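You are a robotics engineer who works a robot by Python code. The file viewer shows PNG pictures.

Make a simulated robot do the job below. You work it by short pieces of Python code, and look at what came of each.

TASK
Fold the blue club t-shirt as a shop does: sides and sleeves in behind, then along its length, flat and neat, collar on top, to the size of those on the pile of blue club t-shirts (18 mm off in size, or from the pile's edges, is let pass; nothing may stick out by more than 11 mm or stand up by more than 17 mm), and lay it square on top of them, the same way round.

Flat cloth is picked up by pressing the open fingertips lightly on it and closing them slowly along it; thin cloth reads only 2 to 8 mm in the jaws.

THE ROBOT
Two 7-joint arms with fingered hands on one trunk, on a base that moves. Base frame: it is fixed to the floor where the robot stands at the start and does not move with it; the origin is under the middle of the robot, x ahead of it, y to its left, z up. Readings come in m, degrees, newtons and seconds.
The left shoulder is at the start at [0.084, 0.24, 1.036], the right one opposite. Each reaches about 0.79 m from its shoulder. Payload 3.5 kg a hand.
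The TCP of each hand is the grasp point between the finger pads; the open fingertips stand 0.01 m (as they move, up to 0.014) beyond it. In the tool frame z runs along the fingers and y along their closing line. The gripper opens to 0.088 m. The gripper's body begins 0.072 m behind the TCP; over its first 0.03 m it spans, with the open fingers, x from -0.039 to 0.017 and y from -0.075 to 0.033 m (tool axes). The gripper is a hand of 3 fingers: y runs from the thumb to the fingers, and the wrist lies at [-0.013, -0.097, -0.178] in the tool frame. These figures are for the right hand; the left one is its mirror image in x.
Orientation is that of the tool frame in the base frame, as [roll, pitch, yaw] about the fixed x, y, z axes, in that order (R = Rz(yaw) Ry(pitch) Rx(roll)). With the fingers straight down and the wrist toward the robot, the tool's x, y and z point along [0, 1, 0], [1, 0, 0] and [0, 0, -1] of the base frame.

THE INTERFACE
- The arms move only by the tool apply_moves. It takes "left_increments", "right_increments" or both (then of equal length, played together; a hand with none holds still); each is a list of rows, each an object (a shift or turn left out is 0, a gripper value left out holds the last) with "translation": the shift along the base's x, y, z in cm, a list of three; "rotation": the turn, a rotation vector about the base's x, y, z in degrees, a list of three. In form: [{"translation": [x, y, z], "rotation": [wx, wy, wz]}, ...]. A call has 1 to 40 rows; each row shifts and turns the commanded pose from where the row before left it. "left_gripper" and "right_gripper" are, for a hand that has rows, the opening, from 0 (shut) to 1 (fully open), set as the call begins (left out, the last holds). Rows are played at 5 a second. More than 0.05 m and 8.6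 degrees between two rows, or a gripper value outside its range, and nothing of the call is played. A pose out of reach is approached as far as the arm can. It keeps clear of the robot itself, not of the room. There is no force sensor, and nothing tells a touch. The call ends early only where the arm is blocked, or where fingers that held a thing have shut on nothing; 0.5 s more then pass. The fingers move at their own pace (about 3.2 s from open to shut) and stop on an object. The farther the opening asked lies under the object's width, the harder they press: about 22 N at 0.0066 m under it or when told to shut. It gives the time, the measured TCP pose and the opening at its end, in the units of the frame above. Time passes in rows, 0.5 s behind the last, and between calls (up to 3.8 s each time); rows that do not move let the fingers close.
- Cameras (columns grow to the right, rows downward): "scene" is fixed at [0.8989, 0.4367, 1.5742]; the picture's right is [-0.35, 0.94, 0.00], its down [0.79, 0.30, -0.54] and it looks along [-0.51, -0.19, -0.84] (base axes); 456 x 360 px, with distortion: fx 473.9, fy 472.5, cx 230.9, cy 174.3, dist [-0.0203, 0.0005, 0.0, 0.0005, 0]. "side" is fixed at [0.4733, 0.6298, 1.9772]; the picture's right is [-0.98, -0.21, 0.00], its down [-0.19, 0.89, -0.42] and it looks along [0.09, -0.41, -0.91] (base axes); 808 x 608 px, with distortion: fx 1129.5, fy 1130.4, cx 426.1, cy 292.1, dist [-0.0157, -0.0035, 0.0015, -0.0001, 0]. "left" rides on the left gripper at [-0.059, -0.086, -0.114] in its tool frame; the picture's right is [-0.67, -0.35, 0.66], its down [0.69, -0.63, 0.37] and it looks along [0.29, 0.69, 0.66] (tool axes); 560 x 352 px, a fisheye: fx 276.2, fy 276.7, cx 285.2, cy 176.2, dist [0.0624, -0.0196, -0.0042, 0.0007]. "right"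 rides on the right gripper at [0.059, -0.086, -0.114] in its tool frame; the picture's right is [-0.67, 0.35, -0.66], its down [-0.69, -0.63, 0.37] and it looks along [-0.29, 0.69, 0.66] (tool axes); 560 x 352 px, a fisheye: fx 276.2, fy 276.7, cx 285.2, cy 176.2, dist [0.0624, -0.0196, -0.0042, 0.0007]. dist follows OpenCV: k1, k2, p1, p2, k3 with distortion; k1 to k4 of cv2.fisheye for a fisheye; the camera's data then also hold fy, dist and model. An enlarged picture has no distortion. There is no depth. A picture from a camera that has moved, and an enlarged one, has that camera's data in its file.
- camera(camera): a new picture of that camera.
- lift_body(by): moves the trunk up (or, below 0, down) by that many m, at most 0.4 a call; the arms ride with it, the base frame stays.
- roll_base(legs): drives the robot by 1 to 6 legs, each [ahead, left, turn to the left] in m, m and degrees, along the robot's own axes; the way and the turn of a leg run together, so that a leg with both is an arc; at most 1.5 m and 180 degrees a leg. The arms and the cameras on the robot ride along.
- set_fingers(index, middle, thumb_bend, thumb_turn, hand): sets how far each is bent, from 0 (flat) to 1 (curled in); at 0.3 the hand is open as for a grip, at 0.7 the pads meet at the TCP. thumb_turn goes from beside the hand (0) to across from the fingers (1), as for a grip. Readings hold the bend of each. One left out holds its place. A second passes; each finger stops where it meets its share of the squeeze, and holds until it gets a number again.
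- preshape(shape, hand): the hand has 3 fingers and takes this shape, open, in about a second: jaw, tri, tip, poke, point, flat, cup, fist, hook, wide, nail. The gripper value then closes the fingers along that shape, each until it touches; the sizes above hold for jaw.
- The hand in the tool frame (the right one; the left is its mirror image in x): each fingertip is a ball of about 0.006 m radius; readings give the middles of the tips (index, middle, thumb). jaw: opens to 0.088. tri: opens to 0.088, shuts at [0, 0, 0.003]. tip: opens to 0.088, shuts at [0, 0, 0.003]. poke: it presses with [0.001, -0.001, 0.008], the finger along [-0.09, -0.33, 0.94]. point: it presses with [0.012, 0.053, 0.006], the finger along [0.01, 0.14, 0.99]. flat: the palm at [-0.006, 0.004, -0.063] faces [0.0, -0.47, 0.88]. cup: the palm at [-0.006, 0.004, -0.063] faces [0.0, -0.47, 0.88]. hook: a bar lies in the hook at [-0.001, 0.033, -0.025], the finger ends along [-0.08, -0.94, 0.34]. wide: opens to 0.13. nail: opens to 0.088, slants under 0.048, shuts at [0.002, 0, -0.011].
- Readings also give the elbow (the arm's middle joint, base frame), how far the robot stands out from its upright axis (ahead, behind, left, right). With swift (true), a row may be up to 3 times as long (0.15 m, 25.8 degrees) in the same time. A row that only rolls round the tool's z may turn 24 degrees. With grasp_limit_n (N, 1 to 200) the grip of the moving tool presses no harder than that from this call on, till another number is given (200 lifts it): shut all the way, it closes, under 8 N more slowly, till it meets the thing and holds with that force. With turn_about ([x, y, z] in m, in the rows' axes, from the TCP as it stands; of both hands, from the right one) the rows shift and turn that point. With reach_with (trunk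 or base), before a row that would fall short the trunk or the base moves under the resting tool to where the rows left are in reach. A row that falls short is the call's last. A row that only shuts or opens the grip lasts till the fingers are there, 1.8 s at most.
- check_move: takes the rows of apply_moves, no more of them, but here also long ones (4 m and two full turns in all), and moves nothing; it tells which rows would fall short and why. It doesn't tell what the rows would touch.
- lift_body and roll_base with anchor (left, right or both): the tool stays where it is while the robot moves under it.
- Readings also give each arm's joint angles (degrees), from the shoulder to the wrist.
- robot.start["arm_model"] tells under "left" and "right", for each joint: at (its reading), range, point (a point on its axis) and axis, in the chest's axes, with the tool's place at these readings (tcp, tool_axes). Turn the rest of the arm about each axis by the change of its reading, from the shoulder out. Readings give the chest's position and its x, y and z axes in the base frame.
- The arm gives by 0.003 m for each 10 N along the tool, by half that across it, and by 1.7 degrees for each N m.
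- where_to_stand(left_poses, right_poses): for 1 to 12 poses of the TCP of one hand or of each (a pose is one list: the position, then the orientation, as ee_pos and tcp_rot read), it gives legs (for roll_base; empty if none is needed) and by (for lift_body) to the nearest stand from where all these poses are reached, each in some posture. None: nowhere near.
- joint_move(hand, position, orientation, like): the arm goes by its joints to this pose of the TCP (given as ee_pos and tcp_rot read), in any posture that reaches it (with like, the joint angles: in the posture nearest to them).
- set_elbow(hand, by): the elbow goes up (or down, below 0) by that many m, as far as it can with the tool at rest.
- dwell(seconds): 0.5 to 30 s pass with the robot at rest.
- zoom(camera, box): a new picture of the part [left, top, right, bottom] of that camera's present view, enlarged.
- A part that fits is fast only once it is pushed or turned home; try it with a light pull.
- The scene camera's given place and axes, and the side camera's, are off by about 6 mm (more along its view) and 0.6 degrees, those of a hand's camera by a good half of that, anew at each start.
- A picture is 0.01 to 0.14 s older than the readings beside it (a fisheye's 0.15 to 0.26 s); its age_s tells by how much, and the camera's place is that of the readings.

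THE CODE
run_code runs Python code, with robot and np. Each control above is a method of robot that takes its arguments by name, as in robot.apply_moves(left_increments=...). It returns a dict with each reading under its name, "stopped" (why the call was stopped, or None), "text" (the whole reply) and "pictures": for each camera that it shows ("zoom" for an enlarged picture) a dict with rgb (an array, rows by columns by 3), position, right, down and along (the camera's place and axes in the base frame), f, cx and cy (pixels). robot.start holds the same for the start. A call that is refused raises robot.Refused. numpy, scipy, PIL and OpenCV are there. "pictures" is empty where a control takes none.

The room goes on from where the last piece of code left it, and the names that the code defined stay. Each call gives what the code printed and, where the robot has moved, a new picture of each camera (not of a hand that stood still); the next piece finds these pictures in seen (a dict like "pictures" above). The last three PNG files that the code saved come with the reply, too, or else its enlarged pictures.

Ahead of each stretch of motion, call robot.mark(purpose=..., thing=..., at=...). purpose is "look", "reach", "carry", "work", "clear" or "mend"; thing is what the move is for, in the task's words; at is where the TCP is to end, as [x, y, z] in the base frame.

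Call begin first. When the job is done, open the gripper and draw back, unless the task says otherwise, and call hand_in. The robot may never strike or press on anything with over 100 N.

Request:
begin()

```text
The code runs in /workdir/runs/start0.
t: 0.0
left_ee_pos: [0.3674, 0.4237, 1.0701]
left_tcp_rot: [-179.9, 0.1, 89.9]
left_grip_width: 0.0878
left_shape: jaw
left_bend: [0.3, 0.3, 0.3, 0.97]
left_fingertips: [[-0.0051, 0.0489, 0.0027], [0.0092, 0.0504, 0.0032], [-0.0006, -0.0504, 0.0013]]
left_joint angles: [-26.1, 89.3, 85.7, 120.2, 137.6, -114.2, 64.8]
left_elbow: [0.067, 0.54, 1.073]
right_ee_pos: [0.4042, 0.0108, 1.0183]
right_tcp_rot: [-179.8, -0.2, 90.1]
right_grip_width: 0.0876
right_shape: jaw
right_bend: [0.3, 0.3, 0.3, 0.97]
right_fingertips: [[0.0051, 0.0487, 0.0019], [-0.0094, 0.0506, 0.0029], [-0.0005, -0.0499, 0.0004]]
right_joint angles: [136.6, 46.1, -77.0, 124.1, -127.3, 110.9, -107.7]
right_elbow: [0.357, -0.285, 1.231]
trunk travel left (down, up): [-0.128, 0.327]
robot x, y, heading: [-0.0032, -0.0028, -0.2]
stands out: [0.47, 0.24, 0.61, 0.34]
chest position: [0.0569, 0.0016, 1.0414]
chest axes: [[0.9599, -0.0004, -0.2802], [0.0, 1.0, -0.0016], [0.2802, 0.0015, 0.9599]]
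at 0 s; pictures: scene, right, left, side
```

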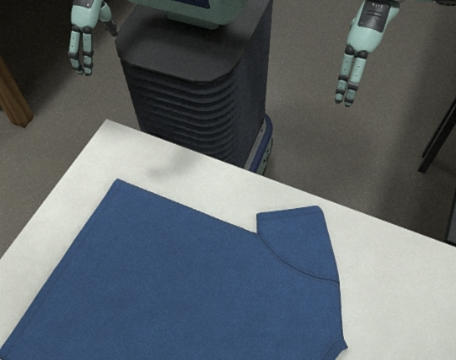

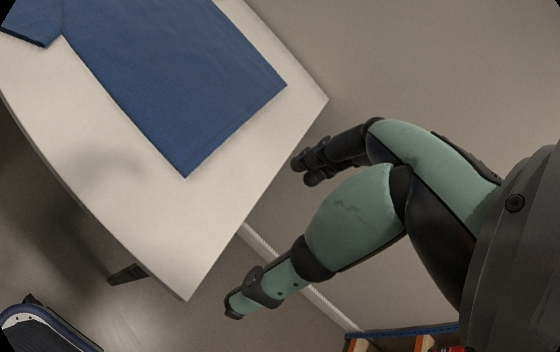

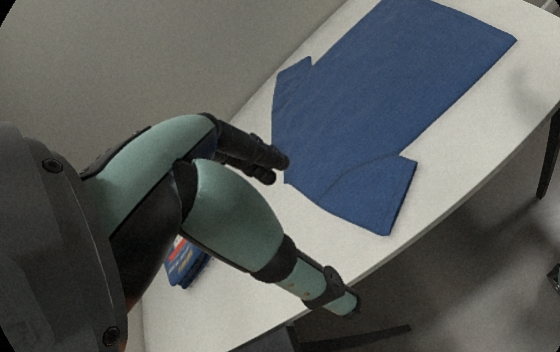

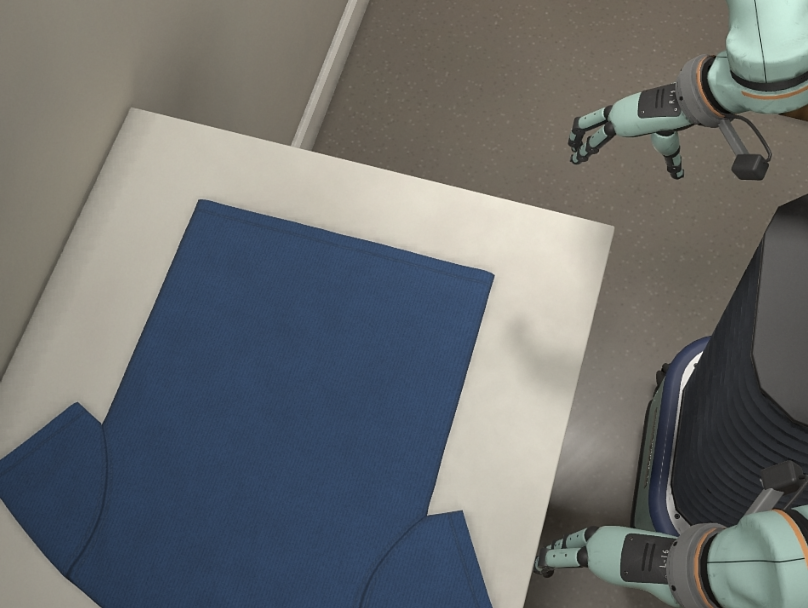

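```python
import numpy as np, cv2
from PIL import Image
s=robot.start
print(s.keys())
for k,v in s['pictures'].items():
    print(k,{kk:(vv if kk!='rgb' else vv.shape) for kk,vv in v.items()})
print(s['arm_model'])
print(s['text'])
for k in ['left','right']:
    im=s['pictures'][k]['rgb']
    Image.fromarray(im).resize((im.shape[1]*2,im.shape[0]*2),Image.LANCZOS).save(f'{k}_big.png')
```

```text
dict_keys(['stopped', 'text', 't', 'left_ee_pos', 'left_tcp_rot', 'left_grip_width', 'left_shape', 'left_bend', 'left_fingertips', 'left_joint angles', 'left_elbow', 'right_ee_pos', 'right_tcp_rot', 'right_grip_width', 'right_shape', 'right_bend', 'right_fingertips', 'right_joint angles', 'right_elbow', 'trunk travel left (down, up)', 'robot x, y, heading', 'stands out', 'chest position', 'chest axes', 'pictures', 'arm_model'])
scene {'position': array([0.8989, 0.4367, 1.5742]), 'right': array([-0.3538,  0.9353,  0.    ]), 'down': array([ 0.7858,  0.2972, -0.5424]), 'along': array([-0.5073, -0.1919, -0.8401]), 'f': 473.9, 'cx': 230.9, 'cy': 174.3, 'fy': 472.5, 'dist': array([-0.0203,  0.0005,  0.    ,  0.0005,  0.    ]), 'model': 'radial', 'age_s': 0.027, 'rgb': (360, 456, 3)}
right {'position': array([0.319 , 0.0696, 1.1329]), 'right': array([ 0.3523, -0.672 ,  0.6514]), 'down': array([-0.6305, -0.6849, -0.3654]), 'along': array([ 0.6917, -0.282 , -0.665 ]), 'f': 276.2, 'cx': 285.2, 'cy': 176.2, 'fy': 276.7, 'dist': array([ 0.0624, -0.0196, -0.0042,  0.0007]), 'model': 'fisheye', 'age_s': 0.227, 'rgb': (352, 560, 3)}
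left {'position': array([0.2817, 0.3653, 1.1832]), 'right': array([-0.3508, -0.6703, -0.654 ]), 'down': array([-0.6294,  0.6859, -0.3653]), 'along': array([ 0.6934,  0.2835, -0.6625]), 'f': 276.2, 'cx': 285.2, 'cy': 176.2, 'fy': 276.7, 'dist': array([ 0.0624, -0.0196, -0.0042,  0.0007]), 'model': 'fisheye', 'age_s': 0.199, 'rgb': (352, 560, 3)}
side {'position': array([0.4733, 0.6298, 1.9772]), 'right': array([-0.9768, -0.2141,  0.    ]), 'down': array([-0.1939,  0.8851, -0.4231]), 'along': array([ 0.0906, -0.4133, -0.9061]), 'f': 1129.5, 'cx': 426.1, 'cy': 292.1, 'fy': 1130.4, 'dist': array([-0.0157, -0.0035,  0.0015, -0.0001,  0.    ]), 'model': 'radial', 'age_s': 0.018, 'rgb': (608, 808, 3)}
{'left': {'at': [-26.06, 89.31, 85.73, 120.22, 137.63, -114.22, 64.82], 'range': [[-66.0, 170.0], [-23.0, 147.0], [-147.0, 147.0], [2.0, 144.0], [-164.0, 164.0], [-164.0, 164.0], [-172.0, 172.0]], 'point': [[0.0365, 0.1714, 0.0008], [0.0277, 0.2382, 0.0028], [0.0154, 0.3277, 0.0045], [0.0008, 0.5379, 0.0337], [0.0487, 0.5216, 0.1152], [0.1427, 0.433, 0.2604], [0.1869, 0.433, 0.2276]], 'axis': [[0.0013, -0.9549, -0.2969], [0.8996, 0.1308, -0.4166], [0.1353, -0.9906, -0.0188], [0.8662, 0.1275, -0.4832], [-0.4838, 0.4561, -0.7469], [-0.8691, -0.3675, -0.331], [-0.8026, -0.0003, 0.5966]], 'slides': [False, False, False, False, False, False, False], 'tcp': [0.2858, 0.4204, 0.1171], 'tool_axes': [[0.0007, 1.0, 0.0014], [0.9594, -0.001, 0.2819], [0.2819, 0.0012, -0.9594]]}, 'right': {'at': [136.64, 46.09, -76.98, 124.14, -127.26, 110.91, -107.66], 'range': [[-66.0, 170.0], [-23.0, 147.0], [-147.0, 147.0], [2.0, 144.0], [-164.0, 164.0], [-164.0, 164.0], [-172.0, 172.0]], 'point': [[0.0366, -0.1746, 0.0003], [0.0502, -0.2319, 0.0331], [0.1043, -0.2567, 0.101], [0.2351, -0.2868, 0.2661], [0.2333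, -0.1909, 0.2661], [0.1934, -0.0062, 0.2202], [0.2375, -0.0059, 0.1873]], 'axis': [[-0.0005, -0.9558, 0.2941], [0.7291, -0.2016, -0.654], [0.5989, -0.2745, 0.7523], [-0.785, -0.0154, 0.6193], [-0.205, 0.9498, -0.2362], [-0.0939, 0.2678, -0.9589], [0.8011, 0.0057, -0.5985]], 'slides': [False, False, False, False, False, False, False], 'tcp': [0.3361, 0.0077, 0.0766], 'tool_axes': [[-0.0029, 1.0, 0.0056], [0.9601, 0.0013, 0.2796], [0.2796, 0.0062, -0.9601]]}}
t: 0.0
left_ee_pos: [0.3674, 0.4237, 1.0701]
left_tcp_rot: [-179.9, 0.1, 89.9]
left_grip_width: 0.0878
left_shape: jaw
left_bend: [0.3, 0.3, 0.3, 0.97]
left_fingertips: [[-0.0051, 0.0489, 0.0027], [0.0092, 0.0504, 0.0032], [-0.0006, -0.0504, 0.0013]]
left_joint angles: [-26.1, 89.3, 85.7, 120.2, 137.6, -114.2, 64.8]
left_elbow: [0.067, 0.54, 1.073]
right_ee_pos: [0.4042, 0.0108, 1.0183]
right_tcp_rot: [-179.8, -0.2, 90.1]
right_grip_width: 0.0876
right_shape: jaw
right_bend: [0.3, 0.3, 0.3, 0.97]
right_fingertips: [[0.0051, 0.0487, 0.0019], [-0.0094, 0.0506, 0.0029], [-0.0005, -0.0499, 0.0004]]
right_joint angles: [136.6, 46.1, -77.0, 124.1, -127.3, 110.9, -107.7]
right_elbow: [0.357, -0.285, 1.231]
trunk travel left (down, up): [-0.128, 0.327]
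robot x, y, heading: [-0.0032, -0.0028, -0.2]
stands out: [0.47, 0.24, 0.61, 0.34]
chest position: [0.0569, 0.0016, 1.0414]
chest axes: [[0.9599, -0.0004, -0.2802], [0.0, 1.0, -0.0016], [0.2802, 0.0015, 0.9599]]
at 0 s; pictures: left_big.png, right_big.png
```

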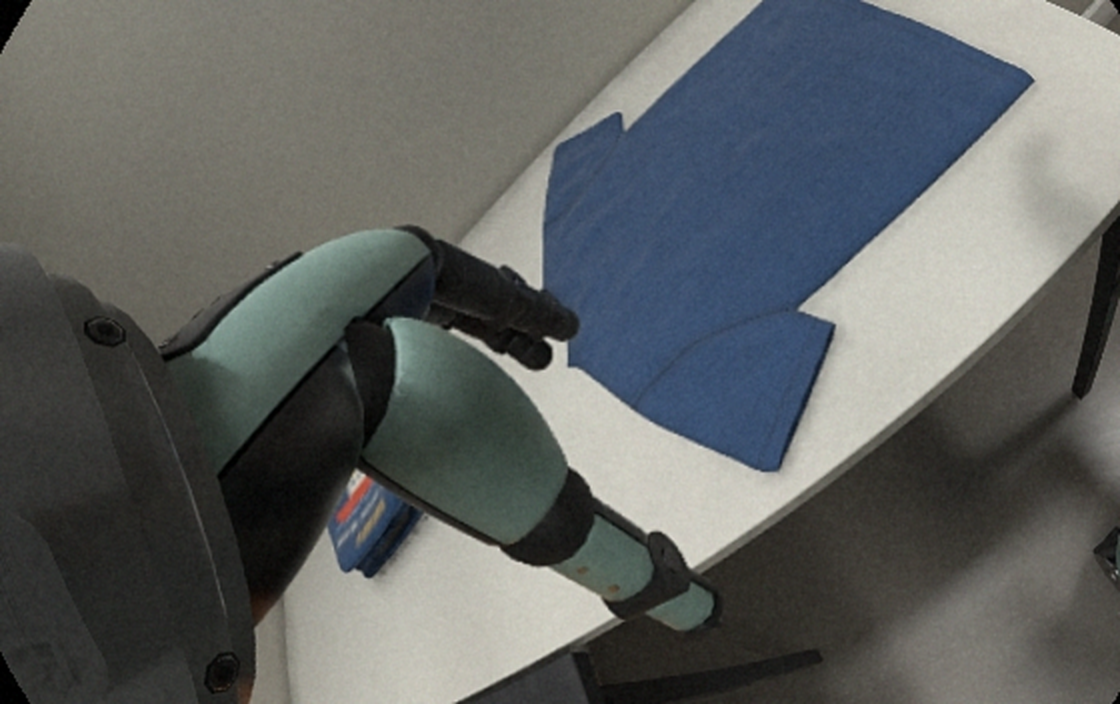

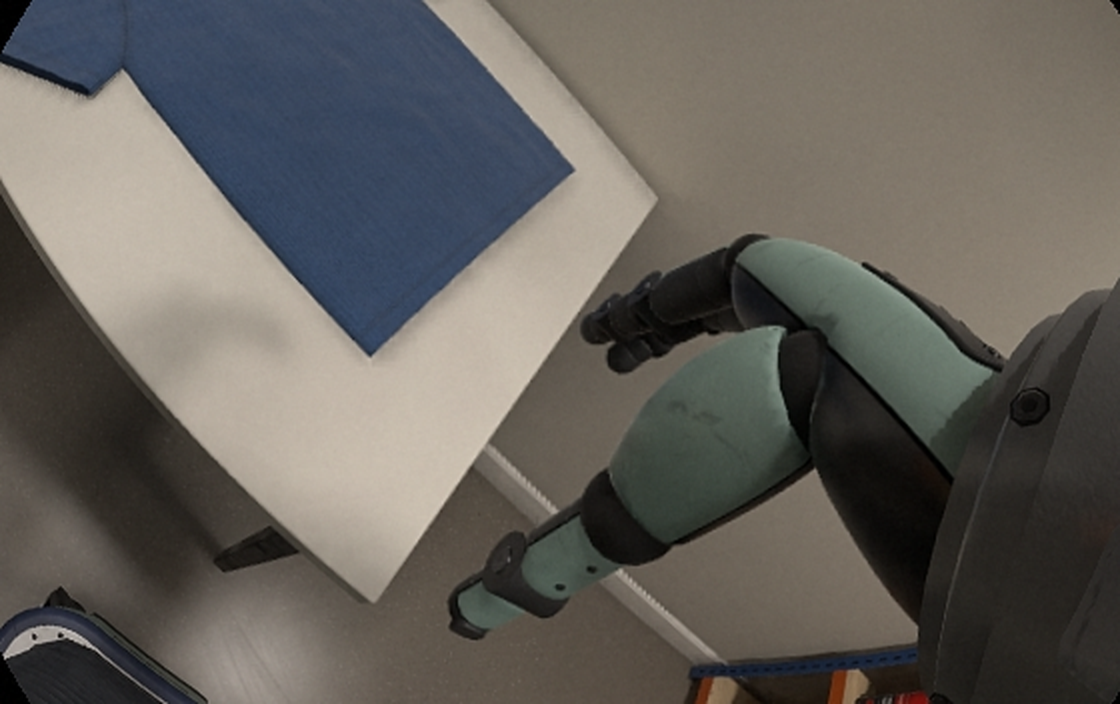

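```python
def ray(c,uv):
    uv=np.asarray(uv,float).reshape(-1,1,2)
    K=np.array([[c['f'],0,c['cx']],[0,c.get('fy',c['f']),c['cy']],[0,0,1]])
    m=c.get('model')
    if m=='fisheye': n=cv2.fisheye.undistortPoints(uv,K,np.array(c['dist'],float))
    elif m=='radial': n=cv2.undistortPoints(uv,K,np.array(c['dist'],float))
    else: n=cv2.undistortPoints(uv,K,None)
    n=n.reshape(-1,2)
    d=n[:,:1]*c['right']+n[:,1:]*c['down']+c['along']
    return d/np.linalg.norm(d,axis=1,keepdims=True)
def onz(c,uv,z):
    d=ray(c,uv); t=(z-c['position'][2])/d[:,2]
    return c['position']+d*t[:,None]
def proj(c,P):
    P=np.asarray(P,float).reshape(-1,3)-c['position']
    X=np.stack([P@c['right'],P@c['down'],P@c['along']],1)
    fy=c.get('fy',c['f']); m=c.get('model')
    if m=='fisheye':
        r=np.hypot(X[:,0],X[:,1]); th=np.arctan2(r,X[:,2]); k=c['dist']
        td=th*(1+k[0]*th**2+k[1]*th**4+k[2]*th**6+k[3]*th**8)
        td=np.where(th>1.5,10,td)
        x=td*X[:,0]/np.maximum(r,1e-9); y=td*X[:,1]/np.maximum(r,1e-9)
    else:
        x=X[:,0]/X[:,2]; y=X[:,1]/X[:,2]
        if m=='radial':
            k1,k2,p1,p2,k3=c['dist']; r2=x*x+y*y; g=1+k1*r2+k2*r2**2+k3*r2**3
            x,y=x*g+2*p1*x*y+p2*(r2+2*x*x), y*g+p1*(r2+2*y*y)+2*p2*x*y
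    return np.stack([c['f']*x+c['cx'],fy*y+c['cy']],1)
def tri(obs):
    A=np.zeros((3,3));b=np.zeros(3);L=[]
    for c,uv in obs:
        d=ray(c,uv)[0];M=np.eye(3)-np.outer(d,d);A+=M;b+=M@c['position'];L.append((M,c['position']))
    p=np.linalg.solve(A,b)
    return p,[round(float(np.linalg.norm(M@(p-o))),4) for M,o in L]
P0=s['pictures']
np.set_printoptions(precision=4,suppress=True)
print('hem near',tri([(P0['side'],(494,274)),(P0['scene'],(118,179)),(P0['right'],(185.5,178)),(P0['left'],(516.5,40))]))
print('hem near',tri([(P0['side'],(494,274)),(P0['scene'],(118,179))]))
print('hem far',tri([(P0['side'],(199,199)),(P0['right'],(287,85))]))
print('table corner',tri([(P0['side'],(614,227)),(P0['scene'],(107,119.5)),(P0['right'],(188,301))]))
print('table far corner',tri([(P0['side'],(132,107.5)),(P0['right'],(329,99))]))
print('armpit near',tri([(P0['side'],(428,515)),(P0['scene'],(257,233)),(P0['right'],(61.5,34.5)),(P0['left'],(399.5,155))]))
print('sleeve low near',tri([(P0['side'],(462,511)),(P0['scene'],(257,213)),(P0['right'],(45,47)),(P0['left'],(417,162))]))
print('sleeve top near',tri([(P0['scene'],(319,206)),(P0['left'],(388,235))]))
```

```text
hem near (array([0.5175, 0.0555, 0.8025]), [0.0016, 0.0048, 0.0029, 0.0067])
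hem near (array([0.519 , 0.0571, 0.8015]), [0.0027, 0.0027])
hem far (array([0.8812, 0.0345, 0.8023]), [0.0022, 0.0022])
table corner (array([ 0.3921, -0.0389,  0.7962]), [0.0009, 0.0031, 0.0024])
table far corner (array([ 1.0034, -0.0752,  0.7999]), [0.0016, 0.0016])
armpit near (array([0.5325, 0.3448, 0.8012]), [0.0013, 0.0038, 0.0036, 0.0072])
sleeve low near (array([0.4972, 0.3335, 0.8061]), [0.0026, 0.0024, 0.0024, 0.0061])
sleeve top near (array([0.4401, 0.4353, 0.8002]), [0.0033, 0.0033])
at 0 s; pictures: none, as the robot has not moved
```

```python
def ortho(c,z,x0=0.3,x1=1.1,y0=-0.15,y1=1.25,res=0.001,grid=0.1):
    # picture: up = +x, left = +y (robot's view)
    xs=np.arange(x1,x0,-res); ys=np.arange(y1,y0,-res)
    X,Y=np.meshgrid(xs,ys,indexing='ij')
    Pp=np.stack([X.ravel(),Y.ravel(),np.full(X.size,z)],1)
    uv=proj(c,Pp).astype(np.float32)
    if c.get('model')!='fisheye':
        dd=(Pp-c['position'])@c['along']; uv[dd<0.02]=-10
    im=cv2.remap(c['rgb'],uv[:,0].reshape(X.shape),uv[:,1].reshape(X.shape),cv2.INTER_CUBIC)
    im=np.ascontiguousarray(im)
    if grid:
        ov=im.copy()
        for gx in np.arange(np.ceil(x0/grid)*grid,x1,grid):
            r=int(round((x1-gx)/res)); cv2.line(ov,(0,r),(im.shape[1],r),(255,255,0),1)
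        for gy in np.arange(np.ceil(y0/grid)*grid,y1,grid):
            cc=int(round((y1-gy)/res)); cv2.line(ov,(cc,0),(cc,im.shape[0]),(255,255,0),1)
        im=cv2.addWeighted(ov,0.3,im,0.7,0)
        for gx in np.arange(np.ceil(x0/grid)*grid,x1,grid):
            r=int(round((x1-gx)/res)); cv2.putText(im,f'{gx:.2f}',(2,r-2),0,0.4,(255,60,60),1)
        for gy in np.arange(np.ceil(y0/grid)*grid,y1,grid):
            cc=int(round((y1-gy)/res)); cv2.putText(im,f'{gy:.2f}',(cc+2,12),0,0.4,(255,60,60),1)
    return im
def save(im,n): Image.fromarray(im).save(n)
save(ortho(P0['left'],0.80),'o_left.png')
save(ortho(P0['side'],0.80,y1=0.7),'o_side.png')
save(ortho(P0['scene'],0.80,y1=0.8),'o_scene.png')
```

```text
at 0 s; pictures: o_left.png, o_side.png, o_scene.png
```

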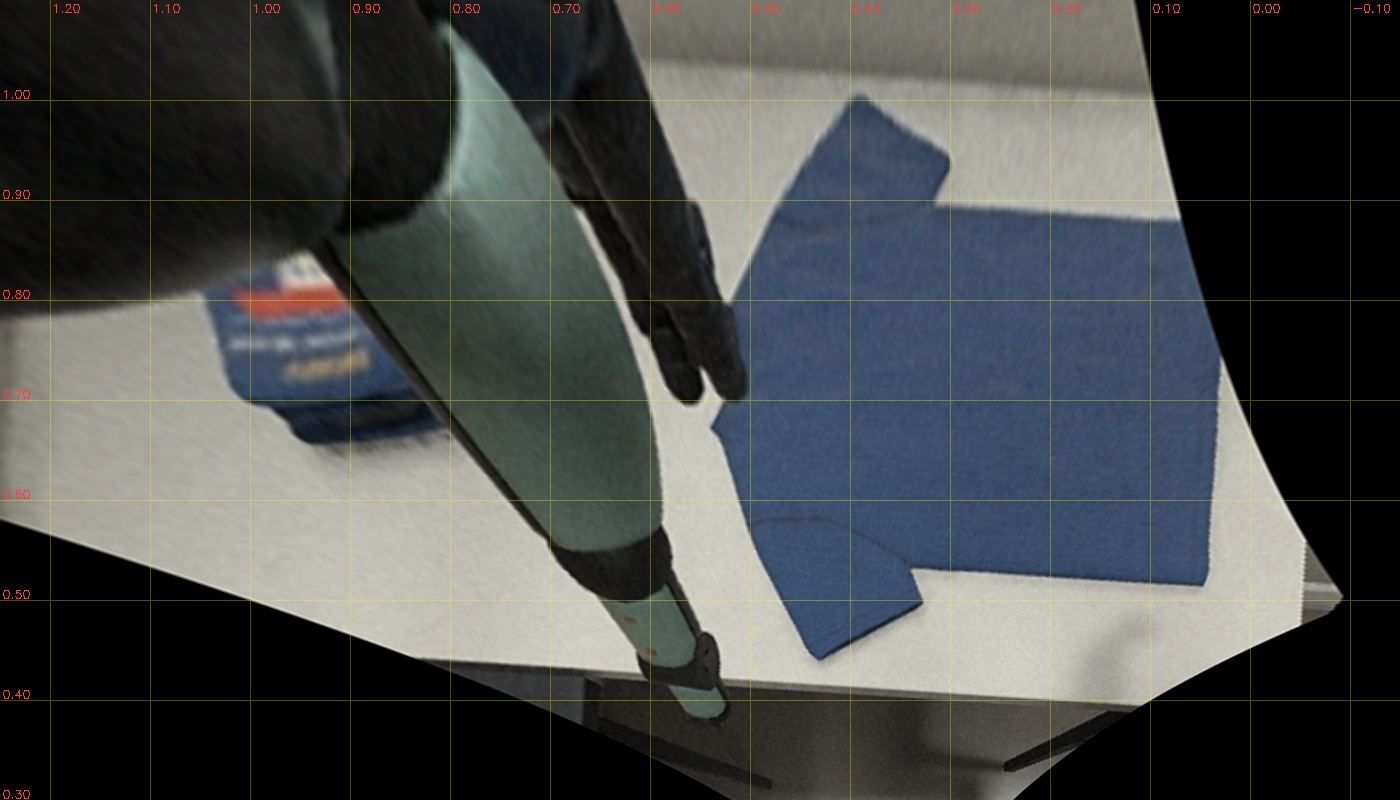

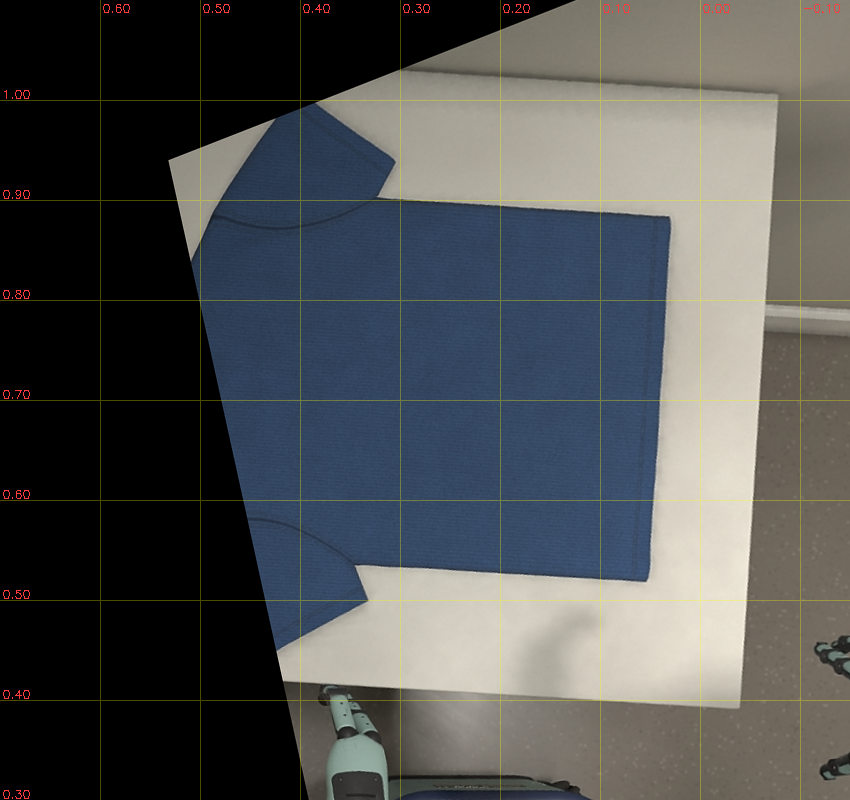

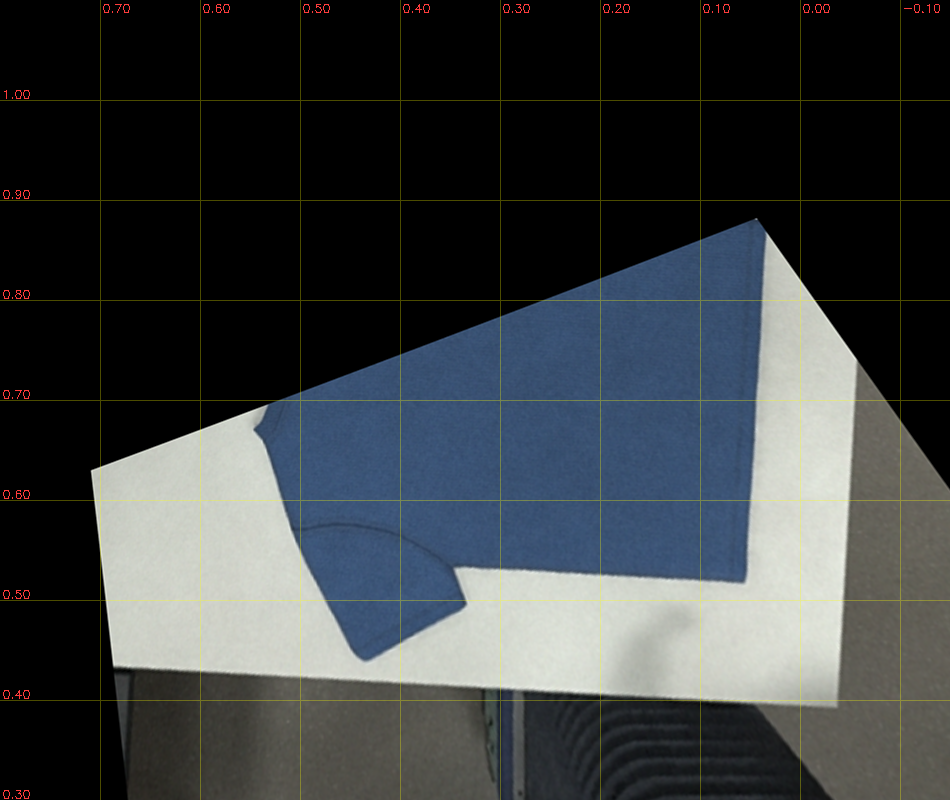

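```python
z1=robot.zoom(camera='left',box=[130,200,250,320])
z2=robot.zoom(camera='left',box=[200,260,440,352])
z3=robot.zoom(camera='scene',box=[330,0,456,260])
print({k:(v if k!='rgb' else v.shape) for k,v in z1['pictures']['zoom'].items()})
```

```text
{'position': array([0.2817, 0.3653, 1.1832]), 'right': array([-0.3508, -0.6703, -0.654 ]), 'down': array([-0.6294,  0.6859, -0.3653]), 'along': array([ 0.6934,  0.2835, -0.6625]), 'f': 1021.2, 'cx': 690.7, 'cy': -84.0, 'age_s': 0.199, 'rgb': (560, 560, 3)}
at 0 s; pictures: 002_zoom.png, 003_zoom.png, 004_zoom.png
```

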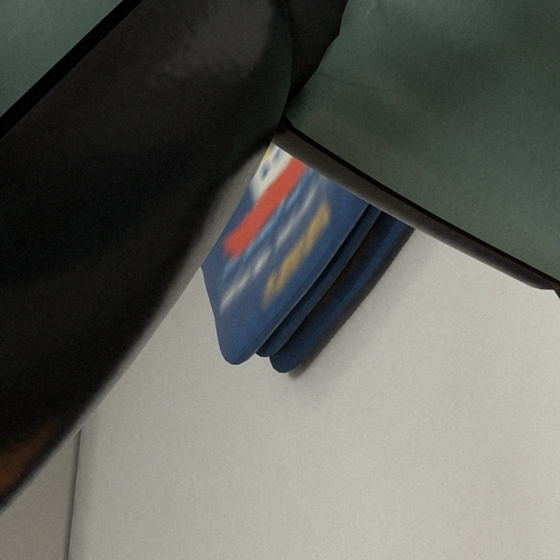

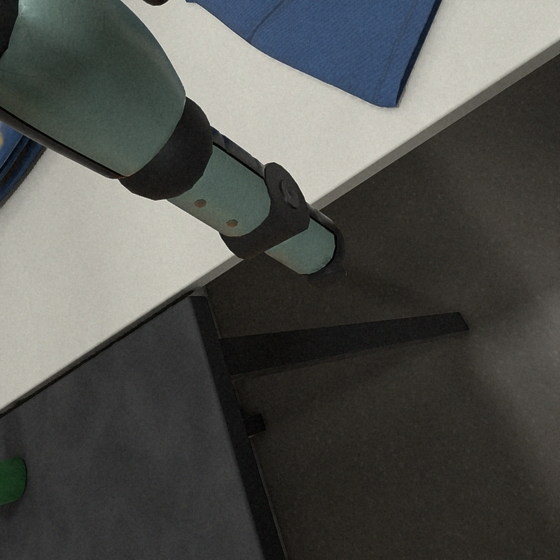

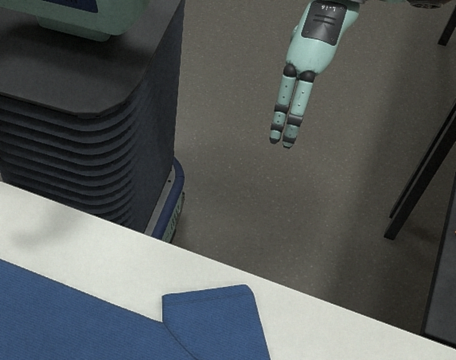

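```python
Z3=z3['pictures']['zoom'];Z2=z2['pictures']['zoom'];Z1=z1['pictures']['zoom']
print('leg foot scene',onz(Z3,[(388,238),(392,218),(441,45)],0.0))
print('leg foot left',onz(Z2,[(467,330),(460,313)],0.0))
print('side table corner',tri([(Z3,(424,331)),(Z2,(205,289))]))
for z in (0.7,0.75,0.8): print(z,onz(Z3,[(424,331),(455,185)],z),onz(Z2,[(205,289),(285,555),(0,415),(15,480)],z))
print('table leg',onz(P0['right'],[(109,282)],0.0),onz(P0['left'],[(540,198)],0))
for z in (0.1,0.2,0.3): print('base',z,onz(P0['side'],[(634,520),(650,420),(665,365),(710,338)],z),onz(P0['scene'],[(272,130),(262,172)],z))
print('column top corners',tri([(P0['side'],(763,400)),(P0['scene'],(205,82))]),tri([(P0['side'],(765,235)),(P0['scene'],(120,58))]))
a=robot.zoom(camera='side',box=[560,150,808,608])
b=robot.zoom(camera='scene',box=[90,0,300,190])
```

```text
leg foot scene [[-0.329   0.7799  0.    ]
 [-0.4045  0.7804  0.    ]
 [-1.2321  0.8338  0.    ]]
leg foot left [[0.3712 0.7204 0.    ]
 [0.3969 0.7135 0.    ]]
side table corner (array([0.4219, 0.667 , 0.7861]), [0.0086, 0.0086])
0.7 [[0.3636 0.7013 0.7   ]
 [0.0681 0.7175 0.7   ]] [[0.4544 0.7204 0.7   ]
 [0.2596 0.7352 0.7   ]
 [0.485  1.0874 0.7   ]
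 [0.4145 1.0691 0.7   ]]
0.75 [[0.3942 0.6862 0.75  ]
 [0.1156 0.7015 0.75  ]] [[0.4365 0.6836 0.75  ]
 [0.2619 0.6969 0.75  ]
 [0.464  1.0126 0.75  ]
 [0.4008 0.9963 0.75  ]]
0.8 [[0.4248 0.671  0.8   ]
 [0.1632 0.6854 0.8   ]] [[0.4186 0.6469 0.8   ]
 [0.2642 0.6587 0.8   ]
 [0.4429 0.9379 0.8   ]
 [0.3871 0.9235 0.8   ]]
table leg [[ 0.4365 -0.0018  0.    ]] [[ 0.4315 -0.0066  0.    ]]
base 0.1 [[ 0.2302  0.1105  0.1   ]
 [ 0.2272 -0.07    0.1   ]
 [ 0.2146 -0.1778  0.1   ]
 [ 0.1418 -0.2471  0.1   ]] [[-0.2437  0.1777  0.1   ]
 [-0.0417  0.2044  0.1   ]]
base 0.2 [[ 0.2431  0.1381  0.2   ]
 [ 0.2403 -0.0327  0.2   ]
 [ 0.2284 -0.1348  0.2   ]
 [ 0.1595 -0.2004  0.2   ]] [[-0.1661  0.1953  0.2   ]
 [ 0.0221  0.2202  0.2   ]]
base 0.3 [[ 0.2561  0.1658  0.3   ]
 [ 0.2534  0.0045  0.3   ]
 [ 0.2422 -0.0918  0.3   ]
 [ 0.1771 -0.1537  0.3   ]] [[-0.0886  0.2129  0.3   ]
 [ 0.0859  0.2359  0.3   ]]
column top corners (array([0.1895, 0.113 , 0.7585]), [0.0102, 0.0102]) (array([ 0.2137, -0.0881,  0.787 ]), [0.0129, 0.0129])
at 0 s; pictures: 005_zoom.png, 006_zoom.png
```

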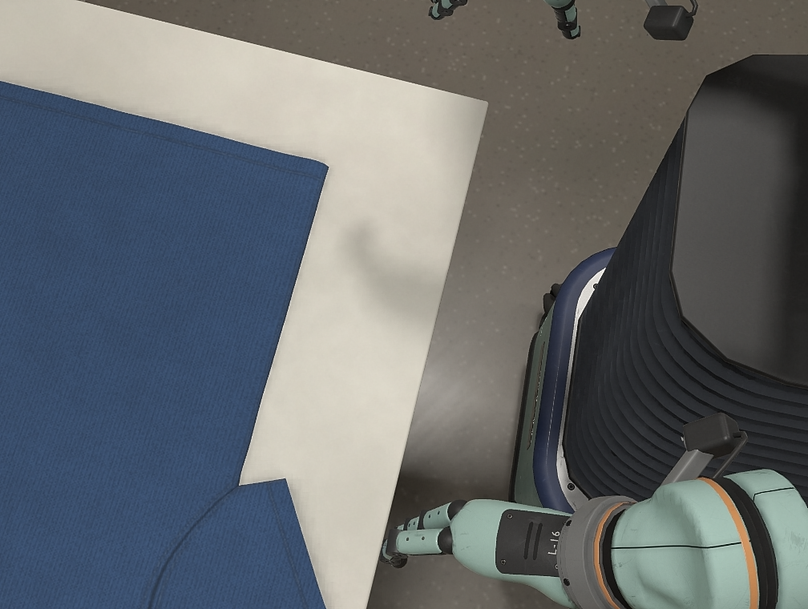

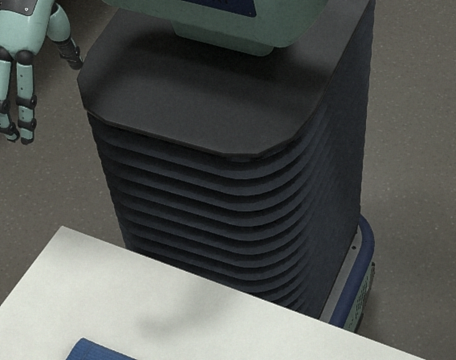

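```python
a=robot.zoom(camera='left',box=[360,140,460,240])
b=robot.zoom(camera='right',box=[150,140,220,200])
c=robot.zoom(camera='side',box=[400,480,535,600])
```

```text
at 0 s; pictures: 007_zoom.png, 008_zoom.png, 009_zoom.png
```

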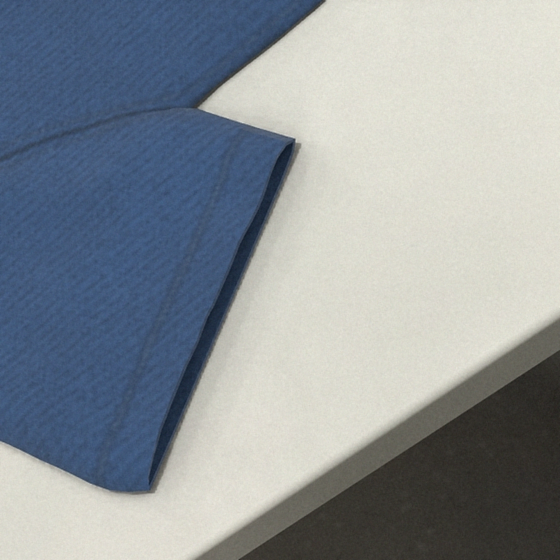

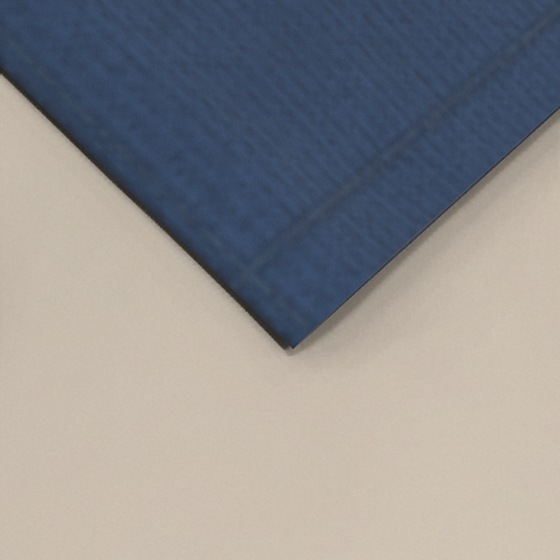

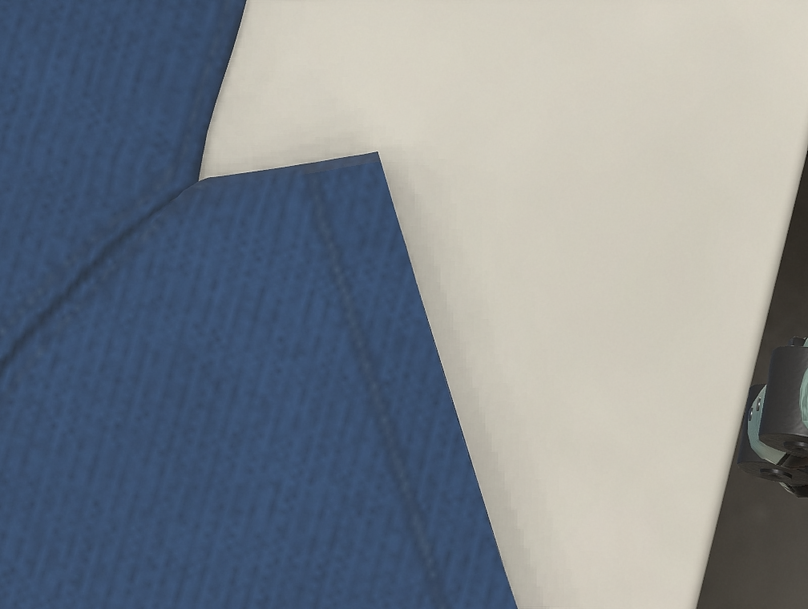

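```python
from scipy.spatial.transform import Rotation as Rot
from scipy.optimize import least_squares
AM=s['arm_model']
def rotm(a,t):
    a=np.asarray(a)/np.linalg.norm(a);K=np.array([[0,-a[2],a[1]],[a[2],0,-a[0]],[-a[1],a[0],0]])
    return np.eye(3)+np.sin(t)*K+(1-np.cos(t))*K@K
def fk(h,q,pts=False):
    m=AM[h];R=np.eye(3);t=np.zeros(3);J=[]
    for i in range(7):
        p=np.array(m['point'][i]);J.append(R@p+t)
        Ri=rotm(m['axis'][i],np.radians(q[i]-m['at'][i]))
        t=R@(p-Ri@p)+t;R=R@Ri
    P=R@np.array(m['tcp'])+t;A=R@np.array(m['tool_axes']).T
    return (P,A,J) if pts else (P,A)
def Rz(d): return Rot.from_euler('z',d,degrees=True).as_matrix()
def Ry(d): return Rot.from_euler('y',d,degrees=True).as_matrix()
def Rx(d): return Rot.from_euler('x',d,degrees=True).as_matrix()
RD=np.array([[0,1,0],[1,0,0],[0,0,-1.]]).T
def Rt(yaw=0,tilt=0,roll=0):
    # yaw about z; tilt>0: fingers point ahead (wrist sinks back); roll about the closing line
    return Rz(yaw)@Ry(-tilt)@Rx(roll)@RD
def rpy(R): return Rot.from_matrix(R).as_euler('xyz',degrees=True)
def Rof(r): return Rot.from_euler('xyz',r,degrees=True).as_matrix()
C0p=np.array(s['chest position']);C0R=np.array(s['chest axes']).T
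b0=np.array(s['robot x, y, heading'])
def chest(b,dz=0):
    R=Rz(b[2]-b0[2]);return R@(C0p-np.array([b0[0],b0[1],0]))+np.array([b[0],b[1],dz]),R@C0R
def ik(h,P,R,ch,q0=None,w=0.002):
    cp,cR=ch;Pc=cR.T@(np.array(P)-cp);Rc=cR.T@R
    rg=np.array(AM[h]['range']);lo=rg[:,0]+3;hi=rg[:,1]-3
    q0=np.clip(np.array(AM[h]['at'] if q0 is None else q0,float),lo+.1,hi-.1)
    def f(q):
        p,A=fk(h,q);return np.r_[(p-Pc)*100,Rot.from_matrix(A@Rc.T).as_rotvec()*30,w*(q-q0)]
    r=least_squares(f,q0,bounds=(lo,hi),max_nfev=60)
    e=r.fun;return r.x,np.linalg.norm(e[:3])*10,np.degrees(np.linalg.norm(e[3:6])/30)
for h in ('left','right'):
    p,A,J=fk(h,AM[h]['at'],True);print(C0R@p+C0p,rpy(C0R@A));print(np.array([C0R@j+C0p for j in J]))
# where_to_stand for rough fold poses
def pose(P,R): return [float(v) for v in list(P)+list(rpy(R))]
L=[pose([0.47,0.42,0.81],Rt(0)),pose([0.79,0.41,0.83],Rt(0)),pose([0.97,0.37,0.81],Rt(0)),pose([0.66,0.39,0.83],Rt(0))]
Rr=[pose([0.52,0.08,0.81],Rt(0)),pose([0.68,0.07,0.83],Rt(0)),pose([0.88,0.06,0.81],Rt(0))]
print(robot.where_to_stand(left_poses=L,right_poses=Rr)['text'])
L=[pose([0.67,0.95,0.87],Rt(0))];Rr=[pose([0.66,0.76,0.87],Rt(0))]
print(robot.where_to_stand(left_poses=L,right_poses=Rr)['text'])
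```

```text
[0.3641 0.4221 1.0731] [179.8984   0.023   89.942 ]
[[0.0922 0.173  1.0317]
 [0.0843 0.2398 1.0359]
 [0.0729 0.3293 1.0409]
 [0.0671 0.5396 1.0727]
 [0.1359 0.5234 1.1375]
 [0.2668 0.4349 1.2507]
 [0.3001 0.4349 1.2068]]
[0.401  0.0093 1.0207] [-179.9639   -0.2646   90.073 ]
[[ 0.0921 -0.173   1.0317]
 [ 0.1144 -0.2303  1.0595]
 [ 0.1853 -0.255   1.1095]
 [ 0.3571 -0.2849  1.2314]
 [ 0.3554 -0.189   1.2318]
 [ 0.3042 -0.0043  1.1986]
 [ 0.3374 -0.0041  1.1547]]
legs: None
by: None
legs: [[0.225, 0.45, 0.0], [0.0, 0.0, 30.0]]
by: 0.0
at 0 s; pictures: scene, side
```

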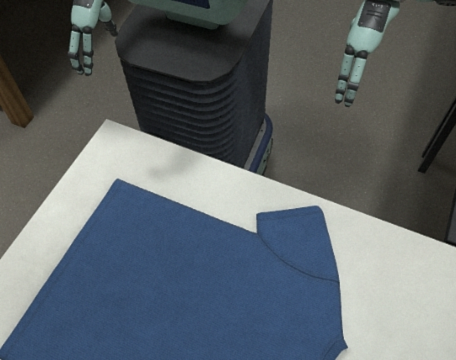

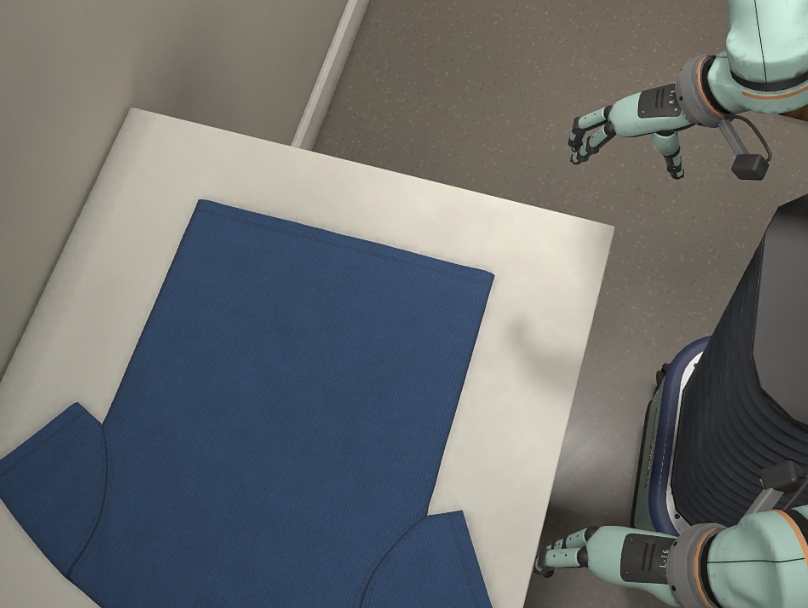

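```python
import time
rng=np.random.default_rng(0)
def ikbest(h,P,R,ch,n=6):
    rg=np.array(AM[h]['range']);best=None
    for k in range(n):
        q0=None if k==0 else rng.uniform(rg[:,0],rg[:,1])
        r=ik(h,P,R,ch,q0)
        if best is None or r[1]+r[2]<best[1]+best[2]-0.05: best=r
        if best[1]+best[2]<0.3: break
    return best
t0=time.time()
for b in [(0.10,0.24,-3.2),(0.17,0.24,-3.2)]:
  for dz in (0,-0.05):
    ch=chest(b,dz);print('base',b,dz)
    for h,P in [('left',[0.47,0.41,0.81]),('left',[0.80,0.39,0.83]),('left',[0.97,0.36,0.81]),('right',[0.52,0.08,0.81]),('right',[0.885,0.06,0.81])]:
        out=[]
        for tilt in (0,15,30):
            q,ep,er=ikbest(h,P,Rt(0,tilt),ch,2);out.append((tilt,round(ep,1),round(er,1),np.round(q).astype(int).tolist()))
        print(h,P,out)
print(time.time()-t0)
```

```text
base (0.1, 0.24, -3.2) 0
left [0.47, 0.41, 0.81] [(0, np.float64(43.1), np.float64(4.4), [-63, 144, 67, 141, 71, -81, 134]), (15, np.float64(69.0), np.float64(11.7), [-57, 144, 63, 141, -161, 81, -89]), (30, np.float64(100.6), np.float64(7.8), [-63, 144, 39, 141, 16, -88, 164])]
left [0.8, 0.39, 0.83] [(0, np.float64(93.1), np.float64(7.5), [-63, 144, 70, 97, 79, -45, 84]), (15, np.float64(51.0), np.float64(17.7), [60, 37, -12, 79, -161, 78, 169]), (30, np.float64(0.0), np.float64(0.0), [48, 26, -16, 100, 19, -77, 59])]
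left [0.97, 0.36, 0.81] [(0, np.float64(231.9), np.float64(14.9), [-63, 144, 68, 88, 77, -33, 75]), (15, np.float64(19.4), np.float64(1.5), [98, 19, -83, 11, -115, 35, -159]), (30, np.float64(0.2), np.float64(0.0), [86, 14, -15, 21, 1, -28, 46])]
right [0.52, 0.08, 0.81] [(0, np.float64(9.6), np.float64(0.9), [145, 45, -144, 141, -161, 58, -52]), (15, np.float64(34.4), np.float64(7.8), [152, 22, -144, 141, -161, 71, -35]), (30, np.float64(34.7), np.float64(1.7), [-5, -20, -19, 141, -3, -64, 9])]
right [0.885, 0.06, 0.81] [(0, np.float64(0.1), np.float64(0.0), [90, 16, -15, 26, 42, -70, 32]), (15, np.float64(0.0), np.float64(0.0), [97, 39, -87, 55, -140, 44, -131]), (30, np.float64(0.0), np.float64(0.0), [86, 42, -75, 66, 26, -46, 94])]
base (0.1, 0.24, -3.2) -0.05
left [0.47, 0.41, 0.81] [(0, np.float64(46.2), np.float64(5.5), [-63, 139, 82, 141, 89, -88, 126]), (15, np.float64(80.7), np.float64(8.0), [-63, 144, 76, 141, 73, -93, 138]), (30, np.float64(115.9), np.float64(6.4), [-63, 144, 59, 141, 40, -92, 152])]
left [0.8, 0.39, 0.83] [(0, np.float64(78.5), np.float64(7.2), [-63, 144, 77, 95, 86, -52, 79]), (15, np.float64(0.0), np.float64(0.0), [61, 23, -8, 95, 41, -104, 59]), (30, np.float64(0.0), np.float64(0.0), [53, 28, -15, 103, 26, -85, 61])]
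left [0.97, 0.36, 0.81] [(0, np.float64(44.1), np.float64(4.7), [100, 17, -8, 11, 33, -62, 30]), (15, np.float64(14.3), np.float64(1.2), [105, 20, -106, 11, 110, -37, 36]), (30, np.float64(0.1), np.float64(0.0), [84, 17, -13, 33, 9, -41, 43])]
right [0.52, 0.08, 0.81] [(0, np.float64(14.9), np.float64(1.7), [155, 50, -144, 141, -144, 50, -63]), (15, np.float64(44.1), np.float64(5.1), [154, 38, -144, 141, -161, 65, -47]), (30, np.float64(60.0), np.float64(7.8), [159, -1, -144, 141, -161, 87, -18])]
right [0.885, 0.06, 0.81] [(0, np.float64(0.0), np.float64(0.0), [93, 9, 23, 30, 13, -80, 25]), (15, np.float64(0.0), np.float64(0.0), [101, 42, -85, 58, -136, 49, -136]), (30, np.float64(3.4), np.float64(1.2), [117, 40, -125, 69, -161, 35, -73])]
base (0.17, 0.24, -3.2) 0
left [0.47, 0.41, 0.81] [(0, np.float64(92.2), np.float64(10.7), [-63, 144, 68, 141, 77, -79, 130]), (15, np.float64(116.9), np.float64(13.7), [167, 144, 125, 141, 94, 72, -90]), (30, np.float64(78.3), np.float64(9.6), [-63, -20, -33, 141, -88, 7, 56])]
left [0.8, 0.39, 0.83] [(0, np.float64(53.4), np.float64(4.7), [-63, 144, 71, 105, 76, -53, 93]), (15, np.float64(46.1), np.float64(3.7), [-63, 144, 67, 112, 50, -55, 116]), (30, np.float64(0.0), np.float64(0.0), [41, 31, -20, 117, 21, -87, 69])]
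left [0.97, 0.36, 0.81] [(0, np.float64(11.5), np.float64(5.2), [99, 17, -20, 5, -161, 60, 169]), (15, np.float64(0.0), np.float64(0.0), [81, 33, -48, 56, 46, -63, 65]), (30, np.float64(0.0), np.float64(0.0), [64, 18, -15, 66, 9, -56, 51])]
right [0.52, 0.08, 0.81] [(0, np.float64(58.4), np.float64(6.0), [149, 31, -144, 141, -153, 53, -41]), (15, np.float64(75.1), np.float64(7.2), [165, -20, -144, 141, -158, 61, 11]), (30, np.float64(64.2), np.float64(7.7), [145, -20, -141, 141, -161, 109, -11])]
right [0.885, 0.06, 0.81] [(0, np.float64(0.0), np.float64(0.0), [99, 46, -86, 69, -130, 61, -142]), (15, np.float64(0.0), np.float64(0.0), [97, 51, -90, 83, -155, 54, -115]), (30, np.float64(0.0), np.float64(0.0), [87, 52, -82, 90, 26, -60, 110])]
base (0.17, 0.24, -3.2) -0.05
left [0.47, 0.41, 0.81] [(0, np.float64(91.5), np.float64(11.5), [-63, 144, 87, 141, 102, -96, 131]), (15, np.float64(128.0), np.float64(14.9), [-63, 144, 83, 141, 87, -96, 135]), (30, np.float64(161.9), np.float64(16.9), [-63, 144, 11, 141, -17, -102, -169])]
left [0.8, 0.39, 0.83] [(0, np.float64(24.8), np.float64(8.3), [64, 40, -29, 108, 161, 126, -169]), (15, np.float64(27.9), np.float64(2.6), [-63, 144, 75, 110, 60, -60, 109]), (30, np.float64(0.0), np.float64(0.0), [46, 31, -17, 120, 30, -97, 70])]
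left [0.97, 0.36, 0.81] [(0, np.float64(0.1), np.float64(0.0), [106, -1, 91, 34, 92, 67, 153]), (15, np.float64(0.0), np.float64(0.0), [122, 35, -134, 59, -109, 29, -107]), (30, np.float64(0.0), np.float64(0.0), [67, 20, -15, 70, 15, -64, 52])]
right [0.52, 0.08, 0.81] [(0, np.float64(61.8), np.float64(7.4), [162, 38, -144, 141, -131, 42, -58]), (15, np.float64(86.8), np.float64(9.0), [24, -20, -27, 141, 86, 135, 128]), (30, np.float64(93.0), np.float64(9.1), [159, -20, -137, 141, -151, 94, -7])]
right [0.885, 0.06, 0.81] [(0, np.float64(0.0), np.float64(0.0), [103, 48, -84, 71, -128, 66, -146]), (15, np.float64(0.0), np.float64(0.0), [102, 54, -89, 85, -149, 57, -120]), (30, np.float64(14.6), np.float64(5.3), [128, 43, -134, 88, -161, 44, -68])]
5.091776371002197
at 0 s; pictures: none, as the robot has not moved
```

```python
def postures(h,P,R,ch,n=30):
    rg=np.array(AM[h]['range']);out=[]
    for k in range(n):
        q0=rng.uniform(rg[:,0],rg[:,1])
        q,ep,er=ik(h,P,R,ch,q0,w=0.0005)
        if ep<0.5 and er<0.3:
            _,_,J=fk(h,q,True);el=ch[1]@J[3]+ch[0]
            marg=np.min(np.minimum(q-rg[:,0],rg[:,1]-q))
            out.append((round(marg),np.round(q).astype(int).tolist(),np.round(el,2).tolist()))
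    out.sort(key=lambda t:-t[0]);return out
ch=chest(b0)
print('look');[print(o) for o in postures('left',[0.50,0.54,1.15],Rt(40),ch,20)[:8]]
ch=chest((0.0,0.24,-3.2))
for h,P,R in [('left',[0.47,0.41,0.81],Rt(0)),('left',[0.47,0.41,0.81],Rt(25)),('left',[0.79,0.39,0.83],Rt(0)),('right',[0.52,0.08,0.81],Rt(0)),('right',[0.69,0.07,0.82],Rt(0))]:
    print(h,P);[print('  ',o) for o in postures(h,P,R,ch,24)[:8]]
```

```text
look
(45, [125, 26, 74, 82, 60, 117, 99], [0.4, 0.25, 1.17])
(37, [133, 103, -83, 82, 119, -119, 81], [0.18, 0.51, 1.17])
(30, [140, 23, 91, 82, -70, -94, -14], [0.36, 0.22, 1.23])
(29, [88, 97, -28, 81, 119, -135, 88], [0.21, 0.51, 1.13])
(29, [116, 30, 63, 82, -18, -135, 11], [0.41, 0.28, 1.13])
(27, [-14, 120, 58, 73, 122, -111, 76], [0.17, 0.49, 1.18])
(27, [114, 30, 62, 82, 62, 137, 90], [0.41, 0.28, 1.13])
(22, [112, 31, 59, 82, 62, 142, 88], [0.41, 0.29, 1.12])
left [0.47, 0.41, 0.81]
   (6, [32, -1, 1, 138, 58, -156, 72], [0.22, 0.45, 0.75])
   (5, [46, 56, -31, 139, 79, -125, 112], [0.29, 0.68, 0.89])
   (5, [32, 5, -2, 138, 107, 159, 123], [0.23, 0.48, 0.75])
   (5, [139, 62, -142, 139, 53, -62, 145], [0.35, 0.6, 1.21])
   (4, [63, 71, -53, 140, 75, -107, 118], [0.32, 0.7, 0.98])
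   (4, [56, 66, -44, 140, 77, -113, 116], [0.31, 0.7, 0.95])
   (4, [134, 67, -136, 140, -160, 66, -76], [0.35, 0.62, 1.19])
   (4, [131, 68, -132, 140, -160, 68, -79], [0.35, 0.63, 1.18])
left [0.47, 0.41, 0.81]
   (9, [33, -13, -2, 135, 23, -150, 74], [0.21, 0.39, 0.76])
   (7, [127, 61, -123, 137, -152, 89, -68], [0.38, 0.6, 1.17])
   (7, [76, 64, -65, 137, 94, -133, 161], [0.36, 0.67, 1.0])
   (7, [110, 67, -104, 137, 85, -104, 162], [0.37, 0.64, 1.12])
   (7, [72, 63, -61, 137, 95, -137, 162], [0.35, 0.67, 0.98])
   (4, [58, 54, -44, 136, 143, 160, -154], [0.33, 0.65, 0.91])
   (3, [57, 53, -43, 136, 142, 161, -155], [0.33, 0.65, 0.91])
   (3, [57, 53, -43, 136, 105, -161, 168], [0.33, 0.65, 0.91])
left [0.79, 0.39, 0.83]
   (42, [87, 31, -41, 44, 65, -76, 50], [0.43, 0.51, 0.98])
   (41, [86, 29, -34, 43, 60, -78, 49], [0.42, 0.5, 0.98])
   (35, [110, 37, -112, 44, 113, -47, 51], [0.43, 0.5, 1.08])
   (22, [91, -1, 55, 44, -14, -79, 14], [0.41, 0.38, 0.96])
   (19, [106, -4, 100, 44, 93, 62, 143], [0.41, 0.35, 1.02])
   (19, [115, 0, 128, 44, -81, -50, -8], [0.41, 0.36, 1.06])
   (18, [112, 36, -117, 44, -86, 45, -154], [0.43, 0.49, 1.08])
   (18, [107, 38, -102, 44, -102, 52, -154], [0.43, 0.51, 1.07])
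right [0.52, 0.08, 0.81]
   (21, [66, 55, -49, 123, 74, -108, 104], [0.31, -0.19, 0.94])
   (20, [121, 61, -116, 124, 66, -65, 122], [0.34, -0.16, 1.15])
   (20, [110, 64, -103, 124, 69, -74, 118], [0.34, -0.18, 1.11])
   (20, [84, 63, -72, 124, 73, -92, 110], [0.33, -0.2, 1.02])
   (16, [132, 55, -130, 123, -148, 55, -81], [0.35, -0.12, 1.19])
   (14, [119, 62, -113, 124, -150, 67, -95], [0.34, -0.16, 1.14])
   (13, [115, 63, -110, 124, -151, 69, -98], [0.34, -0.17, 1.13])
   (11, [136, 51, -136, 123, 59, -50, 133], [0.35, -0.1, 1.21])
right [0.69, 0.07, 0.82]
   (66, [87, 46, -64, 78, 75, -77, 75], [0.38, -0.13, 1.0])
   (65, [97, 49, -81, 79, 79, -67, 77], [0.38, -0.13, 1.04])
   (65, [91, 48, -71, 79, 77, -73, 76], [0.38, -0.13, 1.02])
   (60, [75, 37, -40, 78, 66, -92, 68], [0.37, -0.11, 0.94])
   (42, [111, 49, -105, 79, 86, -52, 80], [0.38, -0.11, 1.1])
   (39, [113, 48, -108, 79, 86, -51, 80], [0.38, -0.11, 1.11])
   (23, [94, 48, -75, 79, -141, 71, -143], [0.38, -0.13, 1.03])
   (21, [67, 2, 10, 77, 141, 107, 151], [0.34, 0.03, 0.86])
at 0 s; pictures: none, as the robot has not moved
```

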